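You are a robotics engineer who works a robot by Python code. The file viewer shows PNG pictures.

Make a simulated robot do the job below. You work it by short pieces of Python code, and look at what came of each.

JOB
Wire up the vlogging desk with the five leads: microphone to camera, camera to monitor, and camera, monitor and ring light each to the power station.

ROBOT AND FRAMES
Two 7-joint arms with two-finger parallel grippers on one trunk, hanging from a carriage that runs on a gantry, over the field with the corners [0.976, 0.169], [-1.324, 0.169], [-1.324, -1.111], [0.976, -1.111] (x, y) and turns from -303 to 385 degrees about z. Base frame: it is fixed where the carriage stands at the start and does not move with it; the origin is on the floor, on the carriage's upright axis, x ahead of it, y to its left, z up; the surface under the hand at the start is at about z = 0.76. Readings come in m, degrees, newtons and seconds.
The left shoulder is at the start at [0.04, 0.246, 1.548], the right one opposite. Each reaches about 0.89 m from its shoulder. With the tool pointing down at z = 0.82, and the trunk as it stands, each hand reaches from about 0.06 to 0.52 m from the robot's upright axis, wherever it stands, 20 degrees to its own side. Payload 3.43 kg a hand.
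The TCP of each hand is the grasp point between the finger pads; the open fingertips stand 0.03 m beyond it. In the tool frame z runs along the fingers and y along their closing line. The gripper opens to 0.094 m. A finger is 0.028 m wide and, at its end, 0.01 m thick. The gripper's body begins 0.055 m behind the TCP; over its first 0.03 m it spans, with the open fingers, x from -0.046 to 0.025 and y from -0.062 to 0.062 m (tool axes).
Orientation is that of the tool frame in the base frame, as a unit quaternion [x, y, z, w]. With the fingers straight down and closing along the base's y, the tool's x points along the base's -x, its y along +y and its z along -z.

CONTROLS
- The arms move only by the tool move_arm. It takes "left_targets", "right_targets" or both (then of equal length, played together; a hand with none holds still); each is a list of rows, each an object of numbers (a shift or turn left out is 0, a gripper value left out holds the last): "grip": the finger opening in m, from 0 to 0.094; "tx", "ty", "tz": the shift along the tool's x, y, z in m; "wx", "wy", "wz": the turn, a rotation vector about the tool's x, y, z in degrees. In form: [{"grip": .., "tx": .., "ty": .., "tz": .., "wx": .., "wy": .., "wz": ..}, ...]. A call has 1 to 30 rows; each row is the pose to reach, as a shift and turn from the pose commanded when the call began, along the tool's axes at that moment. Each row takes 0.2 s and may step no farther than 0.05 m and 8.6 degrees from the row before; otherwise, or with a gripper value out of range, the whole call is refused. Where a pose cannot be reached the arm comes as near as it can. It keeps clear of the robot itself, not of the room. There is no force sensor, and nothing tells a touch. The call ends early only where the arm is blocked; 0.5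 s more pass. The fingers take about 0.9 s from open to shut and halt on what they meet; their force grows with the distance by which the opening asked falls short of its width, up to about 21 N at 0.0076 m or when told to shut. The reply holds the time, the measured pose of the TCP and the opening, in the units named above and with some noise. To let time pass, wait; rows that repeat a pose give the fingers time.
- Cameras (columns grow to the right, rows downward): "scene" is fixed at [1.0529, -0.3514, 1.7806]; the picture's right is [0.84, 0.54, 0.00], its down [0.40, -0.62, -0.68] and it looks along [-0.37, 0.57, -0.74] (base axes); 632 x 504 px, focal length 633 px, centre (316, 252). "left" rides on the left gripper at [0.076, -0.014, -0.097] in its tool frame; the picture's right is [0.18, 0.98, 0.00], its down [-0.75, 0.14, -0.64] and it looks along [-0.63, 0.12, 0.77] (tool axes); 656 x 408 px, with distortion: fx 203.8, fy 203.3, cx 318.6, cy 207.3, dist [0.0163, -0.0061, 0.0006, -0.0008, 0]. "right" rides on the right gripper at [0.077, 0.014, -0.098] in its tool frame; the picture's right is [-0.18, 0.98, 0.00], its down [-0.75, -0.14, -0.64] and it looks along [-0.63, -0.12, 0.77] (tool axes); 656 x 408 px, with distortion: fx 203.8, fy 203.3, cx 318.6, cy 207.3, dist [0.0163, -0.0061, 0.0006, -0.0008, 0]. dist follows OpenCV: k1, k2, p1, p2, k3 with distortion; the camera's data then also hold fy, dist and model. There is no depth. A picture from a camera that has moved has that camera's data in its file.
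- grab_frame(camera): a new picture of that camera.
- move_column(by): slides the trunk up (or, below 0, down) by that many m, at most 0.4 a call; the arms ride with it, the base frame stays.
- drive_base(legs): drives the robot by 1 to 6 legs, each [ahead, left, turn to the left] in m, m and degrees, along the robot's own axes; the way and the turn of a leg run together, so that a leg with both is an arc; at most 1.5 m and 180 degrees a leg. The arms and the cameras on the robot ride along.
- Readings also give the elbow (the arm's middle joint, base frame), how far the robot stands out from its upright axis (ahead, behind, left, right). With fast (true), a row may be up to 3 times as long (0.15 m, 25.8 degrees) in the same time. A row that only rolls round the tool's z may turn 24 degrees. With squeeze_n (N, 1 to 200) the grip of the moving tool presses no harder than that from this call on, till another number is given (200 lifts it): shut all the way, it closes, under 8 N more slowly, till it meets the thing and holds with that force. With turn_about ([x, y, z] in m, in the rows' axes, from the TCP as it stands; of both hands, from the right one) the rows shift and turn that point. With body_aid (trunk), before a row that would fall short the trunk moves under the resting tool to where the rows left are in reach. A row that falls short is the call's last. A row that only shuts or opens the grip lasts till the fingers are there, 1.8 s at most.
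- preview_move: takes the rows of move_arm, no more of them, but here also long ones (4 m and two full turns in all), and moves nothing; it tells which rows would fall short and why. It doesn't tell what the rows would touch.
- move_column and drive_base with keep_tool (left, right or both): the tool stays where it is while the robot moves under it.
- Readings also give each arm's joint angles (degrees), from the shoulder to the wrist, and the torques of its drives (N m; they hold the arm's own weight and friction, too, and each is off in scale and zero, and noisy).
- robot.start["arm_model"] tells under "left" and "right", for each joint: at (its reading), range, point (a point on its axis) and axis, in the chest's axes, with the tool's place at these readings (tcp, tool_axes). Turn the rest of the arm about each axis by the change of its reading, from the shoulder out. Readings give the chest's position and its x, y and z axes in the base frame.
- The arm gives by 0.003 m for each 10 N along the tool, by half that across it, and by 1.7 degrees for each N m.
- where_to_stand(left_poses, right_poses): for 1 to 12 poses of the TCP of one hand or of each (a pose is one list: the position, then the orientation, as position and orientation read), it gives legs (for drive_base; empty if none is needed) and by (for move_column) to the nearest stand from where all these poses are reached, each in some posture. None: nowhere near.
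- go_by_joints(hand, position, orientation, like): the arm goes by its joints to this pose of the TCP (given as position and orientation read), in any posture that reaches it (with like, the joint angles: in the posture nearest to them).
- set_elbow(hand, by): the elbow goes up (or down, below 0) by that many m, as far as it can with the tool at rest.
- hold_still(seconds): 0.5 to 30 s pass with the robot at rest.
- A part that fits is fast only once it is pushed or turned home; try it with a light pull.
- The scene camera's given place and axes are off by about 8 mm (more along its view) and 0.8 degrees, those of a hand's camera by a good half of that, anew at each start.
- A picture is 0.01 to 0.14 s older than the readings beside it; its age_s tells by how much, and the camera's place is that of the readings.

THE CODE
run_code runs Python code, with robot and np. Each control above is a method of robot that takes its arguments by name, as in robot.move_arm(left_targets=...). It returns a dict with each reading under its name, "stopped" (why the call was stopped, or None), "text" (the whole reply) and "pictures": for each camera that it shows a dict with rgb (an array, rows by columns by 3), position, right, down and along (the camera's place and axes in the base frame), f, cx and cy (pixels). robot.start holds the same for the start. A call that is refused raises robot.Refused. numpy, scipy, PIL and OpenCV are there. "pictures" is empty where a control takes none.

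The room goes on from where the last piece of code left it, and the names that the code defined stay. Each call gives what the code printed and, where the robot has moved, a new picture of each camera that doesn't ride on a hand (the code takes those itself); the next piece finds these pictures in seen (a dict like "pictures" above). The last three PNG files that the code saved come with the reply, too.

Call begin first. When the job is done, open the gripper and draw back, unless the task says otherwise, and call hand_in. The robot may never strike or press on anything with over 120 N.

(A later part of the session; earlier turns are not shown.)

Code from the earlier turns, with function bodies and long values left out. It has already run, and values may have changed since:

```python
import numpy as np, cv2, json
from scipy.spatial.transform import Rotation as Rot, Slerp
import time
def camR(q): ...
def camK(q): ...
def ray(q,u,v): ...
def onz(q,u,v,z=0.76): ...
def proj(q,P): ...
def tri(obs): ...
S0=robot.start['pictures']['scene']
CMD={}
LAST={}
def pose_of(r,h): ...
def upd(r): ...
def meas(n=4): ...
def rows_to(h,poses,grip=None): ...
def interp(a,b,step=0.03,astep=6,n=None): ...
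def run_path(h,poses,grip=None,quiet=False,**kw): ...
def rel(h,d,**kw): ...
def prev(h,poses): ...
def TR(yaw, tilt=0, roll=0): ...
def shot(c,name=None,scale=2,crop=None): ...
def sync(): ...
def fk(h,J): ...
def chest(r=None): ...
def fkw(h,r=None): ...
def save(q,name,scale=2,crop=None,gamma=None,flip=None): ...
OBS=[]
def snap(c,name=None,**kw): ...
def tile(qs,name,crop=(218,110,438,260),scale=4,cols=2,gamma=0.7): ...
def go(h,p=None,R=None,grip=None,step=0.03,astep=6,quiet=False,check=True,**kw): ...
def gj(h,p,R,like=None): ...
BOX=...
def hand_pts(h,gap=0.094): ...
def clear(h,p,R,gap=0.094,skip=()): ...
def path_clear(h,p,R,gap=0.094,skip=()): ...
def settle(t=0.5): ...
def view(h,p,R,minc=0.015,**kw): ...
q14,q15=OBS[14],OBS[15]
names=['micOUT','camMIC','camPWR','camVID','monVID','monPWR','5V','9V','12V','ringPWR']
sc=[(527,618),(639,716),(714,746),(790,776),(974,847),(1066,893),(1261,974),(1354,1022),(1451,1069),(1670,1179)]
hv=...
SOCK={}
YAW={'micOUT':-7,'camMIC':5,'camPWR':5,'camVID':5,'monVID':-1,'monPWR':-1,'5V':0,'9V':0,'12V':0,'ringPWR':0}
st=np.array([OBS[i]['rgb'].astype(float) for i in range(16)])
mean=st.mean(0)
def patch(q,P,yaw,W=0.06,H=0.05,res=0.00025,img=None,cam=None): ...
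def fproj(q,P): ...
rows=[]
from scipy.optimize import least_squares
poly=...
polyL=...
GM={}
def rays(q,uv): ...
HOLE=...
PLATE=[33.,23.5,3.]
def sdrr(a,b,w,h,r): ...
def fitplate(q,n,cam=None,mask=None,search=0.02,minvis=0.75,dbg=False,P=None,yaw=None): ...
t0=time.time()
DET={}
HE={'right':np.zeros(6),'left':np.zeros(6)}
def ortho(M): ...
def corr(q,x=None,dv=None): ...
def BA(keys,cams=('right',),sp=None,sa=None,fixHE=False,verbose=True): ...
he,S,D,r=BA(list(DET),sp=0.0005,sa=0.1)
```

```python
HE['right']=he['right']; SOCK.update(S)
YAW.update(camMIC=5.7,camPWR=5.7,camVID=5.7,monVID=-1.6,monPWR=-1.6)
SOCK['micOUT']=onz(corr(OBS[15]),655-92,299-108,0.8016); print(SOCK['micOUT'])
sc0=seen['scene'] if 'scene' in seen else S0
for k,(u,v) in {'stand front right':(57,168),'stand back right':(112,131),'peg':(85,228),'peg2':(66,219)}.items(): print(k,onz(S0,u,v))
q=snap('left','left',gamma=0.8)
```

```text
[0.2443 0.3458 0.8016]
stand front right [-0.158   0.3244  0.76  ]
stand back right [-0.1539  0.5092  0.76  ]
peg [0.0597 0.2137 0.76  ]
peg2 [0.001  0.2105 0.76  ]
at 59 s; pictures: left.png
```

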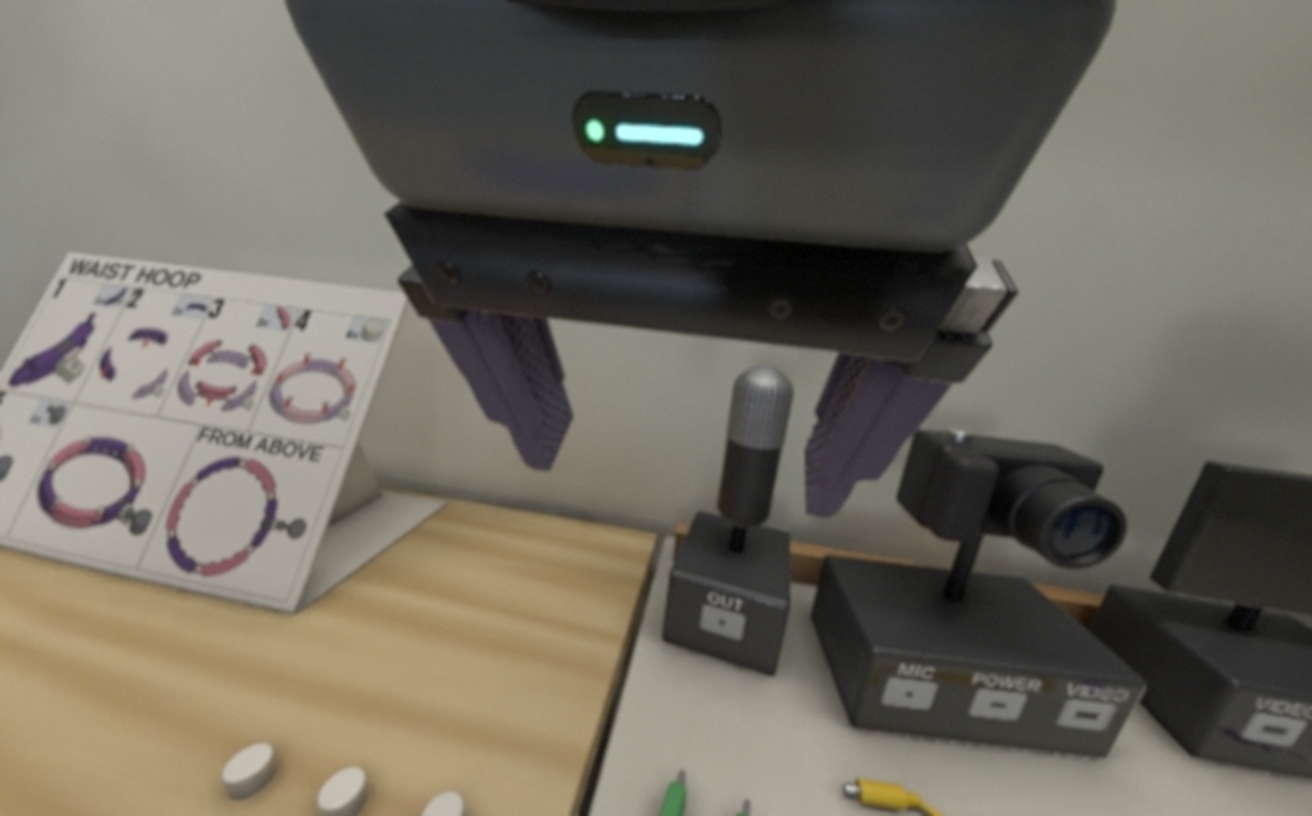

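```python
BOX.update({'mic':([0.19,0.337,0.7],[0.31,0.47,0.84]),'micH':([0.22,0.365,0.8],[0.28,0.43,1.01]),
'cam':([0.33,0.308,0.7],[0.545,0.46,0.84]),'camH':([0.35,0.295,0.865],[0.51,0.42,0.98]),
'mon':([0.595,0.338,0.7],[0.755,0.47,0.84]),'monH':([0.575,0.38,0.8],[0.775,0.42,0.98]),
'ps':([0.805,0.352,0.7],[1.015,0.48,0.895]),'psH':([0.83,0.39,0.8],[0.99,0.44,0.94]),
'ring':([1.052,0.352,0.7],[1.168,0.48,0.84]),'ringH':([1.0,0.385,0.8],[1.2,0.44,1.17]),
'stand':([-0.6,0.31,0.7],[-0.12,0.52,1.08]),'toys':([-0.8,-0.1,0.7],[0.0,0.3,0.81]),'pegs':([-0.1,0.1,0.7],[0.12,0.26,0.785])})
go('right',[0.75,0.17,0.97],TR(90,30))
CALL=[]
for p,a in [([0.25,0.24,0.87],(90,25,0)),([0.245,0.29,0.835],(85,25,0)),([0.27,0.27,0.84],(60,30,0)),([0.33,0.24,0.84],(90,40,0)),([0.38,0.23,0.84],(95,25,15)),([0.38,0.23,0.86],(70,25,-15)),
            ([0.44,0.25,0.83],(95,25,0)),([0.45,0.22,0.85],(55,30,0)),([0.36,0.19,0.90],(90,10,0))]:
    try:
        q=view('left',p,TR(*a))
        if q: CALL.append(q)
    except RuntimeError as e: print(e)
tile(CALL,'t',crop=(0,0,656,300),scale=1,cols=3)
```

```text
right at [0.7509 0.1713 0.9695] err mm [ 0.9  1.3 -0.5] ang 0.38 gap 0.0942 J [-28.6, -3.9, 20.0, 129.0, -39.9, -66.1, 23.6]
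17 err [0.8 0.  2. ] clear 0.049 cam [-16.1, 3.8, -11.0, 105.1, 10.1, -63.9, 1.8]
18 err [0.4 2.5 1.3] clear 0.017 mic [-7.2, 0.5, -4.4, 91.0, -1.0, -58.8, 0.4]
skip, clearance (np.float64(0.014614249232943688), 'mic', 9)
skip, clearance (np.float64(0.00962291413241028), 'cam', 1)
skip, clearance (np.float64(0.0052540866216426955), 'camH', 32)
skip, clearance (np.float64(0.010313701490905835), 'cam', 1)
skip, clearance (np.float64(0.0), 'camH', 32)
skip, clearance (np.float64(0.009265578117338264), 'cam', 1)
19 err [ 0.  -0.1  1. ] clear 0.016 cam [-5.7, 11.2, -38.1, 107.0, 26.3, -87.6, 13.3]
at 67 s; pictures: scene, t.png
```

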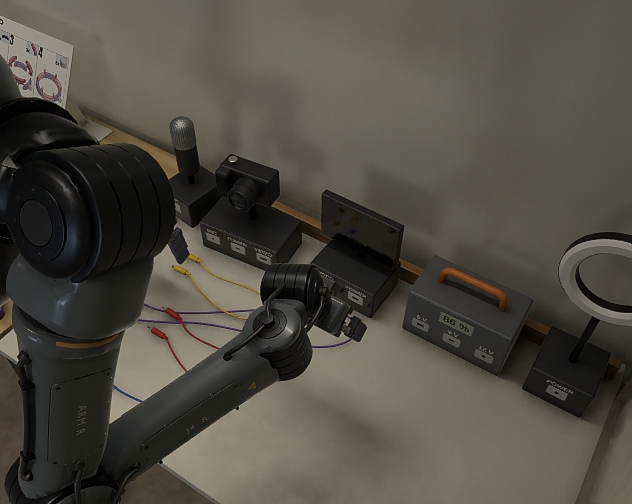

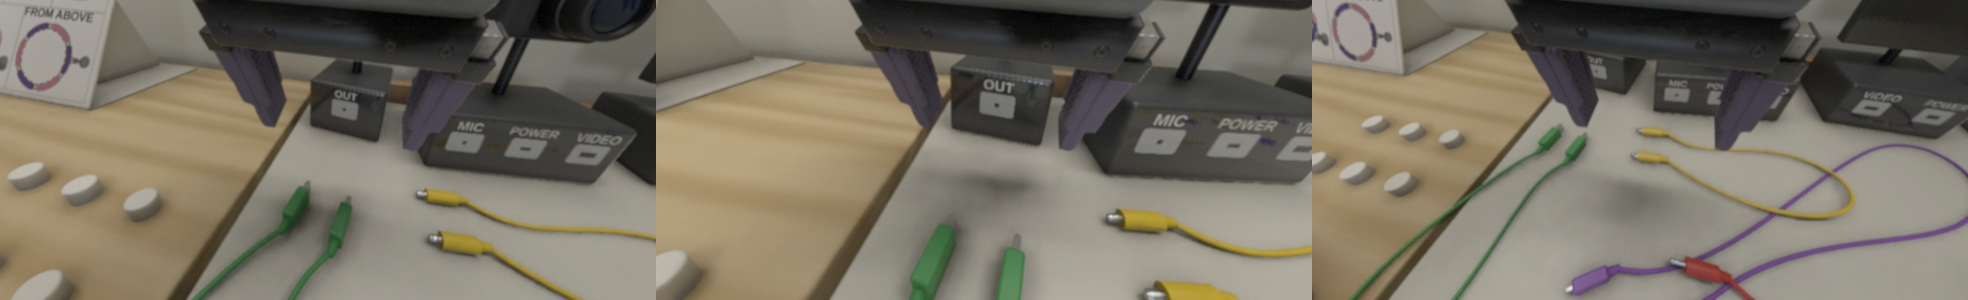

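```python
for p,a in [([0.27,0.22,0.85],(60,30,0)),([0.33,0.22,0.84],(90,40,0)),([0.38,0.22,0.84],(95,25,15)),([0.38,0.22,0.86],(70,25,-15)),
            ([0.44,0.24,0.83],(95,25,0)),([0.45,0.21,0.85],(55,30,0)),([0.30,0.20,0.85],(120,30,0))]:
    try:
        q=view('left',p,TR(*a))
        if q: CALL.append(q)
    except RuntimeError as e: print(e)
tile(CALL[3:],'t',crop=(0,0,656,300),scale=1,cols=3)
def detect(qs,search=0.02):
    for q in qs:
        cq=corr(q)
        for n in names:
            d=fitplate(q,n,cam=cq,search=search)
            if d and d['rms']<0.12*d['con']: DET[q['id'],n]=d
            else: DET.pop((q['id'],n),None)
detect(OBS[16:])
he,S,D,r=BA(list(DET),cams=('right','left'),sp=0.0007,sa=0.1)
```

```text
20 err [1.4 1.4 1.9] clear 0.057 table [-18.4, -7.2, 8.9, 102.2, -28.3, -56.4, -14.2]
21 err [0.2 1.1 1.2] clear 0.048 table [-23.8, -9.8, -14.2, 98.4, 20.7, -33.7, -14.5]
22 err [-0.4  2.6 -0.9] clear 0.033 table [-3.7, -9.0, -39.9, 80.0, 69.0, -50.1, -25.8]
23 err [0.3 1.8 0.5] clear 0.037 table [-14.5, -8.0, -3.6, 98.7, -28.0, -62.5, 10.9]
24 err [-0.2 -0.1  1.9] clear 0.031 camH [1.4, 0.1, -48.4, 81.3, 40.8, -60.3, 13.8]
25 err [ 1.2  0.7 -0.3] clear 0.037 camH [-7.4, 8.1, -36.9, 95.5, -0.6, -54.9, 3.8]
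26 err [-0.5  0.3  2.2] clear 0.042 camH [-8.6, 7.5, -42.3, 95.5, 64.0, -57.5, 10.6]
rms px 0.03079278283538481
right mm [-0.1972  0.0346 -5.2714] deg [-0.361  -0.1654 -0.1346] sd [0.76 1.02 0.76] [0.14 0.08 0.08]
left mm [  1.9081   1.8717 -13.058 ] deg [-0.0481  0.2709  0.2534] sd [0.76 1.11 0.78] [0.12 0.1  0.09]
micOUT [0.244  0.3452 0.8016] [0.8  1.   1.15]
camMIC [0.3773 0.3135 0.8017] [0.69 0.75 1.03]
camPWR [0.4391 0.3195 0.8018] [0.68 0.71 1.01]
camVID [0.5009 0.3256 0.8018] [0.7  0.68 0.99]
monVID [0.6396 0.3421 0.8019] [0.75 0.66 0.97]
monPWR [0.7116 0.3401 0.8019] [0.78 0.66 0.98]
5V [0.8463 0.3527 0.802 ] [0.83 0.73 1.03]
9V [0.9104 0.3529 0.8019] [0.83 0.78 1.05]
12V [0.9744 0.3529 0.802 ] [0.98 0.89 1.1 ]
ringPWR [1.1101 0.3528 0.802 ] [1.43 1.12 1.24]
at 84 s; pictures: scene, t.png
```

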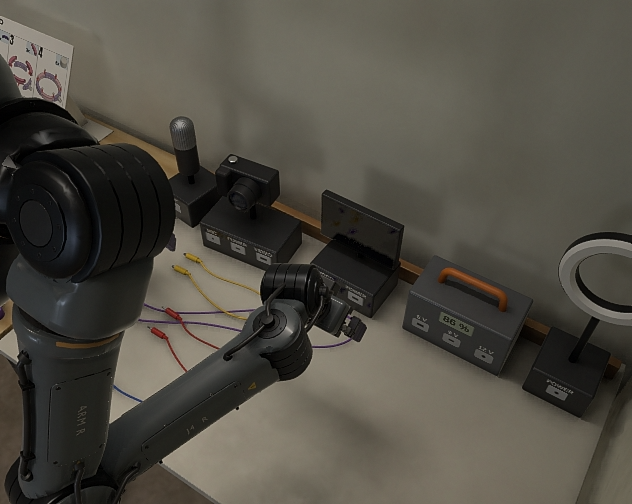

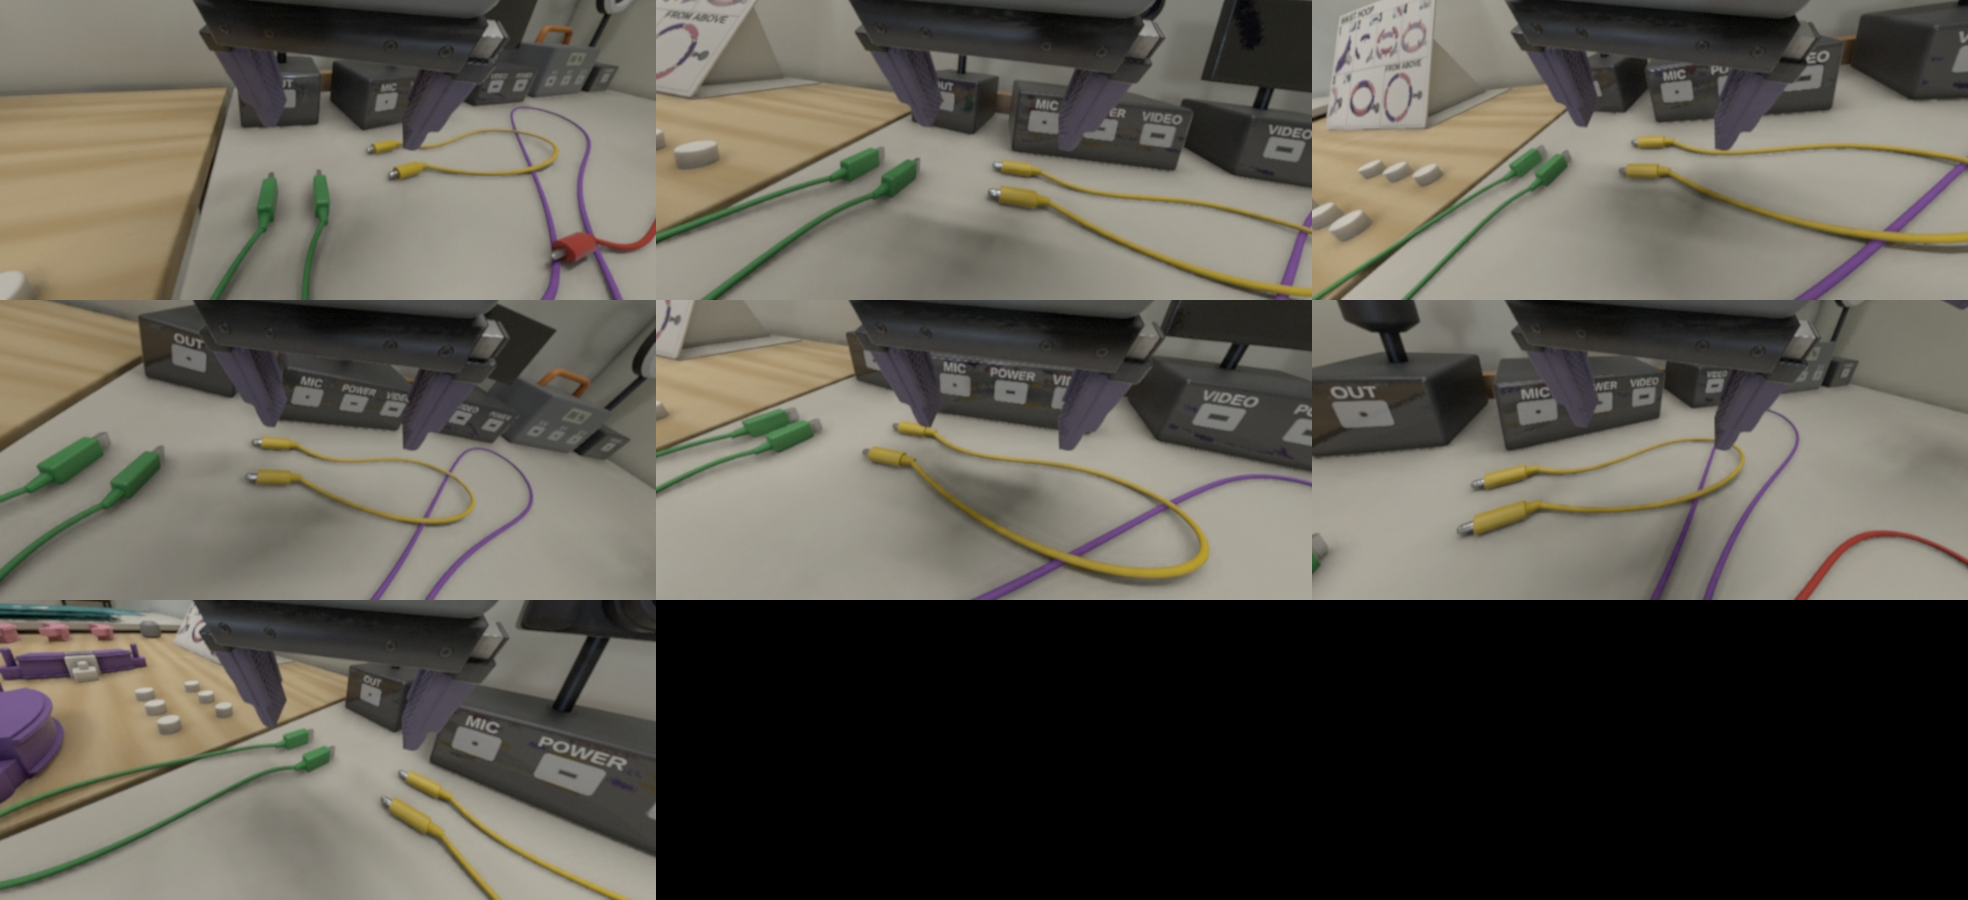

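```python
HE.update(he); SOCK.update(S); DV=dict(D)
go('left',[0.17,0.15,1.0],TR(90,35))
go('right',[0.68,0.17,0.95],TR(90,25))
r=upd(robot.drive_base(legs=[[-0.05,0.2,0]])); sync(); print(LAST['robot x, y, heading'],CMD['left'][0],CMD['right'][0])
V=[]
for p,a in [([0.38,0.12,0.87],(90,0,0)),([0.36,0.16,0.815],(90,20,0)),([0.34,0.0,0.82],(90,10,0)),([0.27,0.24,0.82],(120,20,0))]:
    q=view('right',p,TR(*a))
    if q: V.append(q)
tile(V,'t',crop=(100,0,560,260),scale=2,cols=2)
```

```text
left at [0.1695 0.152  0.9993] err mm [-0.5  2.  -0.7] ang 0.33 gap 0.0941 J [-39.1, 26.9, 3.9, 136.6, -21.2, -59.2, 43.2]
right at [0.6809 0.1673 0.9494] err mm [ 0.9 -2.7 -0.6] ang 0.13 gap 0.0942 J [-28.1, 16.2, -10.4, 126.9, -3.2, -72.1, 22.2]
[0.2508, -0.2224, 90.0] [-0.0325  0.1034  0.9992] [0.4784 0.1177 0.9493]
27 err [-0.6  0.3  0. ] clear 0.08 table [-11.0, 4.0, -20.5, 103.5, -2.8, -91.9, 23.5]
28 err [ 0.6 -0.1  1.4] clear 0.022 table [-4.5, 16.0, -40.4, 93.7, 10.4, -64.7, 33.2]
29 err [-1.3 -0.3 -1.3] clear 0.022 table [-13.8, 24.1, -55.7, 106.4, 24.0, -72.1, 35.7]
30 err [-2.7  0.8 -2.2] clear 0.027 table [8.8, 2.7, -34.4, 75.2, -11.5, -60.6, 16.1]
at 99 s; pictures: scene, t.png
```

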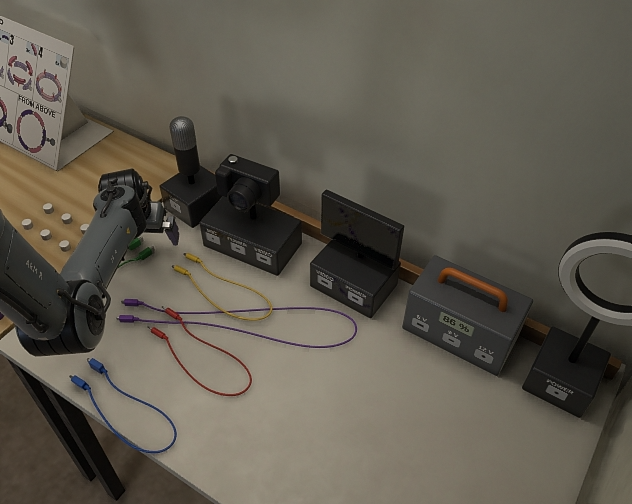

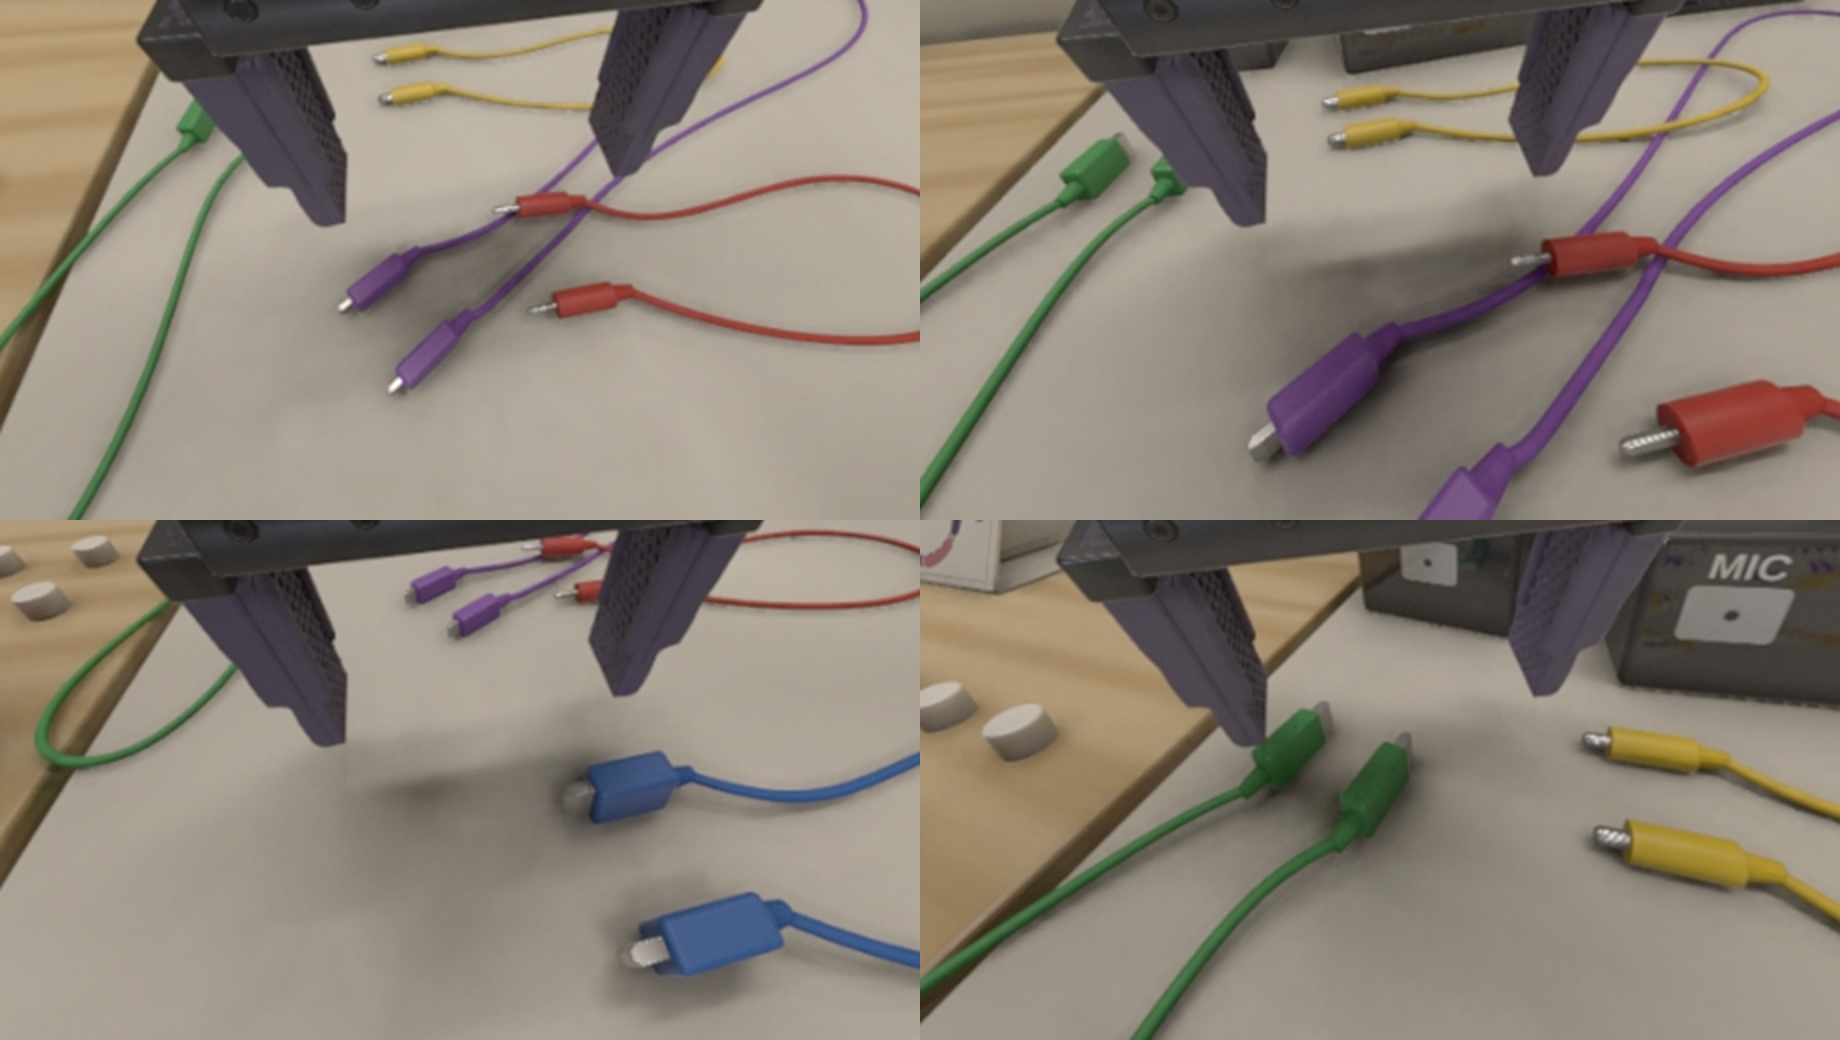

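```python
def cq(q): return corr(q,None,DV.get(q['id']))
# table height from the bottom edge of device faces
for i,n in [(6,'9V'),(3,'9V'),(12,'monVID'),(13,'monVID'),(24,'camPWR'),(18,'micOUT'),(14,'camPWR')]:
    q=OBS[i]; pa,A,B,uv=patch(q,SOCK[n]-[0,0,0.04],YAW[n],0.03,0.03,0.0002,cam=cq(q))
    pr=pa.astype(float).mean((1,2)); g=np.gradient(pr); k=g.argmax(); print(i,n,SOCK[n][2]-0.04+B[k,0])
def toolcam(h):
    # camera pose in the tool frame (calibrated)
    ps=[];Rs=[]
    for q in OBS:
        if q['cam']==h and q['id']>=5:
            p,R=pose_of(q['read'],h); c=corr(q); ps.append(R.inv().apply(c['position']-p)); Rs.append((R.inv()*Rot.from_matrix(camR(c))).as_quat())
    M=Rot.from_quat(Rs).mean().as_matrix(); o={k:q0 for k,q0 in next(q for q in OBS if q['cam']==h).items() if k in('f','fy','cx','cy','dist','cam')}
    o.update(position=np.mean(ps,0),right=M[:,0],down=M[:,1],along=M[:,2]); print(h,np.std(ps,0)); return o
TC={h:toolcam(h) for h in('right','left')}; print(TC)
def onplane(q,u,v,P,n):
    r=ray(q,u,v); return q['position']+r*((np.array(P)-q['position'])@n)/(r@n)
q=OBS[28]
save(q,'a',8,crop=(370,130,450,245),gamma=0.6,flip=False); save(q,'b',8,crop=(200,155,280,270),gamma=0.6,flip=False)
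save(OBS[16],'c',5,crop=(60,80,240,210),gamma=0.6,flip=False)
```

```text
6 9V 0.762725460086382
3 9V 0.762725460086382
12 monVID 0.7630700675841515
13 monVID 0.7632700675841515
24 camPWR 0.7623686397513126
18 micOUT 0.761838307121566
14 camPWR 0.7617686397513127
right [0.0009 0.0005 0.0009]
left [0.0011 0.0011 0.0007]
{'right': {'f': 203.8, 'cx': 318.6, 'cy': 207.3, 'fy': 203.3, 'dist': array([ 0.0163, -0.0061,  0.0006, -0.0008,  0.    ]), 'cam': 'right', 'position': array([ 0.0798,  0.0144, -0.1017]), 'right': array([-0.1839,  0.9829,  0.004 ]), 'down': array([-0.7502, -0.1377, -0.6468]), 'along': array([-0.6352, -0.122 ,  0.7627])}, 'left': {'f': 203.8, 'cx': 318.6, 'cy': 207.3, 'fy': 203.3, 'dist': array([ 0.0163, -0.0061,  0.0006, -0.0008,  0.    ]), 'cam': 'left', 'position': array([ 0.0838, -0.0135, -0.108 ]), 'right': array([ 0.184 ,  0.9829, -0.0068]), 'down': array([-0.7539,  0.1367, -0.6426]), 'along': array([-0.6307,  0.1234,  0.7662])}}
at 99 s; pictures: a.png, b.png, c.png
```

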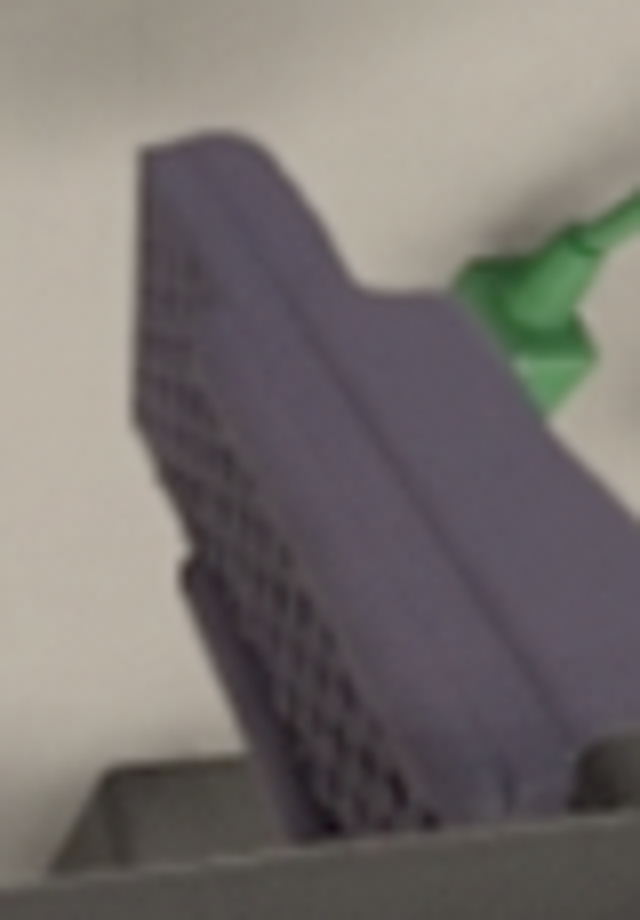

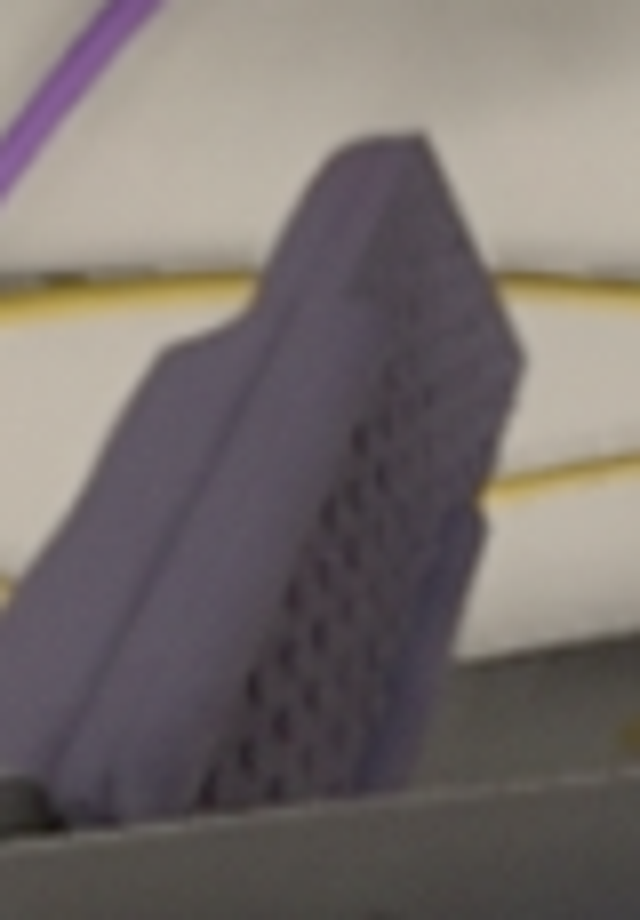

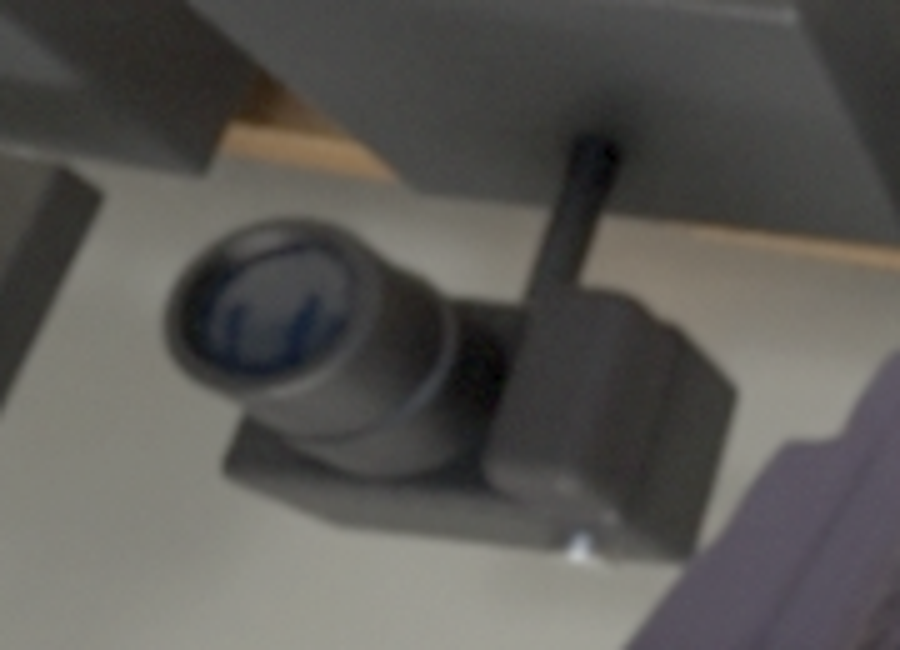

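```python
for q in OBS[:31]:
    h=q['cam']; p,R=pose_of(q['read'],h); d=R.inv().apply(q['position']-p); Rr=R.inv()*Rot.from_matrix(camR(q))
    pf,Rf,_=fkw(h,q['read'])
    c=cq(q); 
    print(q['id'],h[0],'given',np.round(d*1000,1),np.round(Rr.as_rotvec(degrees=True),2),'BA vs reading',np.round(R.inv().apply(c['position']-p)*1000,1),np.round((R.inv()*Rot.from_matrix(camR(c))).as_rotvec(degrees=True),2),'BA vs fk',np.round(Rf.inv().apply(c['position']-pf)*1000,1))
```

```text
0 r given [ 76.9  14.6 -98.2] [-29.02 -35.06  96.13] BA vs reading [  80.2   15.1 -102. ] [-29.13 -35.45  95.97] BA vs fk [  80.3   14.8 -101.9]
1 r given [ 77.5  13.6 -98.5] [-29.02 -34.74  95.98] BA vs reading [  79.6   14.5 -102. ] [-29.06 -35.31  95.91] BA vs fk [  79.3   14.6 -100.9]
2 r given [ 75.6  13.4 -98.5] [-29.05 -34.79  96.01] BA vs reading [  79.5   13.5 -101.5] [-29.06 -35.22  95.86] BA vs fk [  79.6   14.7 -101.2]
3 r given [  77.6   14.9 -100.1] [-28.99 -34.82  96.04] BA vs reading [  80.6   15.  -103.1] [-29.04 -35.27  95.87] BA vs fk [  79.5   14.7 -101.1]
4 r given [ 77.   14.1 -97.9] [-29.   -34.82  96.08] BA vs reading [  79.8   14.2 -102.4] [-29.11 -35.31  95.96] BA vs fk [  79.8   15.  -101.3]
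5 r given [ 75.7  13.4 -97.2] [-29.07 -34.97  96.07] BA vs reading [  79.7   14.6 -101.9] [-29.13 -35.44  95.84] BA vs fk [  80.9   14.7 -102. ]
6 r given [ 77.9  14.1 -97.4] [-29.02 -34.8   96.03] BA vs reading [  80.7   14.6 -102.2] [-29.08 -35.35  95.84] BA vs fk [  80.7   15.  -102.1]
7 r given [ 75.8  14.5 -97.6] [-29.05 -34.85  95.99] BA vs reading [  79.8   13.7 -102. ] [-29.07 -35.31  95.93] BA vs fk [  80.6   14.8 -101.8]
8 r given [ 75.6  13.4 -98.7] [-29.07 -34.82  96.05] BA vs reading [  78.8   14.1 -102.6] [-29.16 -35.26  95.91] BA vs fk [  80.2   15.5 -102.3]
9 r given [ 75.   14.4 -98.9] [-28.94 -35.19  96.04] BA vs reading [  79.1   15.8 -101.7] [-29.02 -35.48  95.86] BA vs fk [  80.4   14.6 -102.3]
10 r given [ 76.8  13.4 -96.2] [-28.76 -35.03  96.07] BA vs reading [  80.1   13.8 -101.1] [-28.88 -35.46  95.89] BA vs fk [  80.    14.6 -102.3]
11 r given [ 77.   14.2 -98.7] [-28.8  -34.94  96.03] BA vs reading [  80.3   15.3 -102.5] [-28.91 -35.33  95.87] BA vs fk [  80.7   14.2 -103.3]
12 r given [ 78.4  13.4 -97.7] [-28.97 -34.69  96.02] BA vs reading [  80.4   13.6 -101.4] [-29.05 -35.22  95.84] BA vs fk [  80.4   14.5 -102.3]
13 r given [ 75.6  14.6 -98.6] [-29.02 -34.79  96.12] BA vs reading [  80.    14.1 -102.9] [-29.05 -35.27  95.91] BA vs fk [  80.5   14.2 -102.1]
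14 r given [ 76.8  14.1 -96.6] [-28.86 -34.8   96.1 ] BA vs reading [  80.1   14.5 -101.3] [-28.97 -35.27  95.93] BA vs fk [  79.6   15.6 -102.8]
15 r given [ 75.2  13.2 -96.3] [-28.86 -34.92  95.86] BA vs reading [  79.5   13.5 -101.1] [-28.92 -35.36  95.81] BA vs fk [  80.3   16.  -102.3]
16 l given [ 74.1 -13.9 -97.9] [-33.12 -27.34  75.98] BA vs reading [  81.5  -13.9 -109.2] [-33.37 -27.07  76.13] BA vs fk [  83.4  -12.3 -109.6]
17 l given [ 77.5 -12.8 -96.7] [-33.31 -27.67  75.85] BA vs reading [  84.7  -12.9 -107.7] [-33.58 -27.44  76.05] BA vs fk [  84.2  -12.3 -108.2]
18 l given [ 76.8 -11.9 -95.8] [-33.26 -27.65  75.88] BA vs reading [  84.   -12.4 -107.2] [-33.52 -27.45  76.09] BA vs fk [  83.7  -12.  -108.3]
19 l given [ 77.1 -15.7 -96.3] [-33.32 -27.46  75.8 ] BA vs reading [  84.3  -14.3 -107.6] [-33.67 -27.16  75.97] BA vs fk [  84.5  -13.6 -108.5]
20 l given [ 75.9 -14.7 -97.2] [-33.22 -27.59  75.85] BA vs reading [  83.8  -12.8 -108.3] [-33.51 -27.27  76.  ] BA vs fk [  84.2  -13.6 -108.4]
21 l given [ 75.9 -14.5 -96.7] [-33.22 -27.65  75.84] BA vs reading [  84.   -13.1 -108.6] [-33.48 -27.4   76.02] BA vs fk [  83.9  -12.3 -108.3]
22 l given [ 78.6 -13.2 -96.3] [-33.39 -27.6   75.86] BA vs reading [  85.5  -12.6 -107.8] [-33.71 -27.38  75.99] BA vs fk [  84.4  -12.7 -107.2]
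23 l given [ 76.2 -15.4 -97.6] [-33.29 -27.39  75.96] BA vs reading [  83.3  -15.4 -108.5] [-33.57 -27.14  76.07] BA vs fk [  83.9  -13.2 -108.7]
24 l given [ 76.6 -15.  -96.7] [-33.3  -27.59  75.98] BA vs reading [  83.2  -14.4 -107.4] [-33.58 -27.35  76.09] BA vs fk [  83.8  -13.6 -108.1]
25 l given [ 76.2 -14.2 -97.5] [-33.13 -27.69  76.14] BA vs reading [  83.1  -13.4 -108.9] [-33.47 -27.5   76.18] BA vs fk [  84.4  -14.6 -108.6]
26 l given [ 77.4 -13.8 -95.5] [-33.24 -27.63  76.07] BA vs reading [  84.1  -13.  -106.7] [-33.54 -27.37  76.14] BA vs fk [  83.9  -12.3 -108.2]
27 r given [ 77.3  13.5 -97.1] [-29.03 -34.81  96.01] BA vs reading [  80.6   14.  -101.2] [-29.11 -35.26  95.86] BA vs fk [  79.7   14.6 -100.6]
28 r given [ 76.4  14.5 -97. ] [-29.03 -34.83  96.1 ] BA vs reading [  79.7   14.9 -101.1] [-29.1  -35.29  95.95] BA vs fk [  79.3   15.3 -100.8]
29 r given [ 76.5  14.6 -97.6] [-29.02 -34.89  95.99] BA vs reading [  79.9   15.  -101.6] [-29.09 -35.35  95.84] BA vs fk [  78.8   14.6 -101.8]
30 r given [ 76.2  14.4 -99.2] [-28.86 -35.26  95.9 ] BA vs reading [  79.6   14.9 -103.3] [-28.93 -35.71  95.74] BA vs fk [  80.    13.8 -101.6]
at 99 s; pictures: none, as the robot has not moved
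```

```python
cm={5:([0.85,0.29,0.845],(90,25,0)),6:([0.895,0.30,0.83],(90,25,0)),7:([0.895,0.27,0.88],(90,10,0)),8:([0.92,0.29,0.84],(120,25,0)),9:([0.86,0.28,0.85],(65,25,0)),
10:([0.78,0.24,0.86],(90,35,20)),11:([0.76,0.24,0.86],(90,35,-20)),12:([0.657,0.30,0.83],(90,25,0)),13:([0.64,0.28,0.85],(65,25,0)),14:([0.657,0.22,0.84],(90,45,0)),15:([0.60,0.22,0.90],(100,15,0))}
def camfrom(h,p,R,x=None,base=None):
    t=base or TC[h]; M=camR(t); pc=t['position']
    if x is not None: pc=pc+x[:3]; M=Rot.from_rotvec(x[3:6]).as_matrix()@M
    M=R.as_matrix()@M; o=dict(t); o.update(position=p+R.apply(pc),right=M[:,0],down=M[:,1],along=M[:,2]); return o
def test(posef,ids):
    keys=[k for k in DET if k[0] in ids]
    def f(x):
        W=Rot.from_rotvec(x[9:12]); out=[]
        for k in keys:
            p,R=posef(k[0]); c=camfrom('right',W.apply(p-[.8,.3,.8])+[.8,.3,.8]+x[6:9],W*R,x[:6])
            out.append(fproj(c,SOCK[k[1]])[0]-DET[k]['uv'])
        return np.concatenate(out)
    s=least_squares(f,np.zeros(12),x_scale=1e-3); print(np.sqrt(np.mean(s.fun**2)),s.x[:3]*1e3,np.degrees(s.x[3:6]),s.x[6:9]*1e3,np.degrees(s.x[9:]))
ids=list(cm)
test(lambda i:(np.array(cm[i][0]),TR(*cm[i][1])),ids)
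test(lambda i:pose_of(OBS[i]['read'],'right'),ids)
test(lambda i:fkw('right',OBS[i]['read'])[:2],ids)
def fromgiven(i):
    q=OBS[i]; R=Rot.from_matrix(ortho(camR(q)))*Rot.from_matrix(camR(TC['right'])).inv(); return q['position']-R.apply(TC['right']['position']),R
test(fromgiven,ids)
for (u,v),y in [((370+143/8,130+148/8),.047),((370+133/8,130+420/8),.047),((200+425/8,155+132/8),-.047),((200+528/8,155+360/8),-.047)]:
    print(onplane(TC['right'],u-.5,v-.5,[0,y,0],np.array([0,1,0]))*1000)
P,e=tri([(cq(OBS[16]),60+272/5-.5,80+308/5-.5),(cq(OBS[0]),655.5-243/2,407.5-325/2)]); print('lens',P,e)
```

```text
1.2075516389140672 [-1.739   0.0121 -0.5081] [0.1428 0.1508 0.0583] [ 0.2881 -2.2302  1.3554] [-2.4184  0.0316  0.1429]
0.5779168983327684 [ 0.5771  0.0208 -1.6025] [-0.086  -0.0652  0.1178] [-0.1635  1.1809 -2.5159] [ 1.4993 -0.0857 -0.0339]
0.4626507646194538 [-0.5338 -0.2113  0.4107] [-0.0151 -0.1884  0.0722] [-0.7108 -1.9233  0.4705] [-1.0038 -0.0712 -0.0473]
0.8888347580979173 [ 3.4523 -0.3715 -3.7458] [ 0.2833 -0.3304 -0.007 ] [-0.8547 -0.3333  1.7567] [-1.7546 -0.0882  0.0134]
[17.1731 47.     22.7913]
[-9.3333 47.     23.09  ]
[ 14.3093 -47.      28.0533]
[-12.3455 -47.      27.9547]
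lens [0.4508 0.3247 0.9414] [array([-0.3,  0.8]), array([-0.1, -1. ])]
at 99 s; pictures: none, as the robot has not moved
```

```python
TZ=0.7622
TC['right']['position']=TC['right']['position']+[0,0.0003,0]
def fkcam(q):
    p,R,_=fkw(q['cam'],q['read']); o=camfrom(q['cam'],p,R); o['rgb']=q['rgb']; o['id']=q['id']; return o
def top(q,c,x0,x1,y0,y1,z=TZ+0.006,res=0.00025,grid=0.01,gamma=0.7):
    X,Y=np.meshgrid(np.arange(x0,x1,res),np.arange(y1,y0,-res)); uv=fproj(c,np.c_[X.ravel(),Y.ravel(),np.full(X.size,z)]).reshape(X.shape+(2,)).astype(np.float32)
    a=cv2.remap((255*(q['rgb']/255.)**gamma).astype(np.uint8),uv[...,0],uv[...,1],cv2.INTER_CUBIC)
    if grid:
        b=a.copy()
        for x in np.arange(np.ceil(x0/grid)*grid,x1,grid):
            u=int(round((x-x0)/res)); cv2.line(b,(u,0),(u,a.shape[0]),(0,0,0),1)
        for y in np.arange(np.ceil(y0/grid)*grid,y1,grid):
            v=int(round((y1-y)/res)); cv2.line(b,(0,v),(a.shape[1],v),(0,0,0),1)
        a=cv2.addWeighted(a,.75,b,.25,0)
        for x in np.arange(np.ceil(x0/grid)*grid,x1,grid): cv2.putText(a,'%d'%round(x*100),(int((x-x0)/res)+2,12),0,0.4,(0,0,0),1)
        for y in np.arange(np.ceil(y0/grid)*grid,y1,grid): cv2.putText(a,'%d'%round(y*100),(2,int((y1-y)/res)-2),0,0.4,(0,0,0),1)
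    return a
save(top(OBS[27],fkcam(OBS[27]),0.28,0.50,0.03,0.30),'a',1)
save(top(OBS[29],fkcam(OBS[29]),0.31,0.45,-0.11,0.0,z=TZ+0.01),'b',1)
save(top(OBS[30],fkcam(OBS[30]),0.17,0.41,0.16,0.30,z=TZ+0.007),'c',1)
print('PS top',onplane(fkcam(OBS[0]),655.5-1082/2,407.5-312/2,SOCK['9V'],np.array([0,1,0])))
```

```text
PS top [1.0007 0.3529 0.8819]
at 99 s; pictures: a.png, b.png, c.png
```

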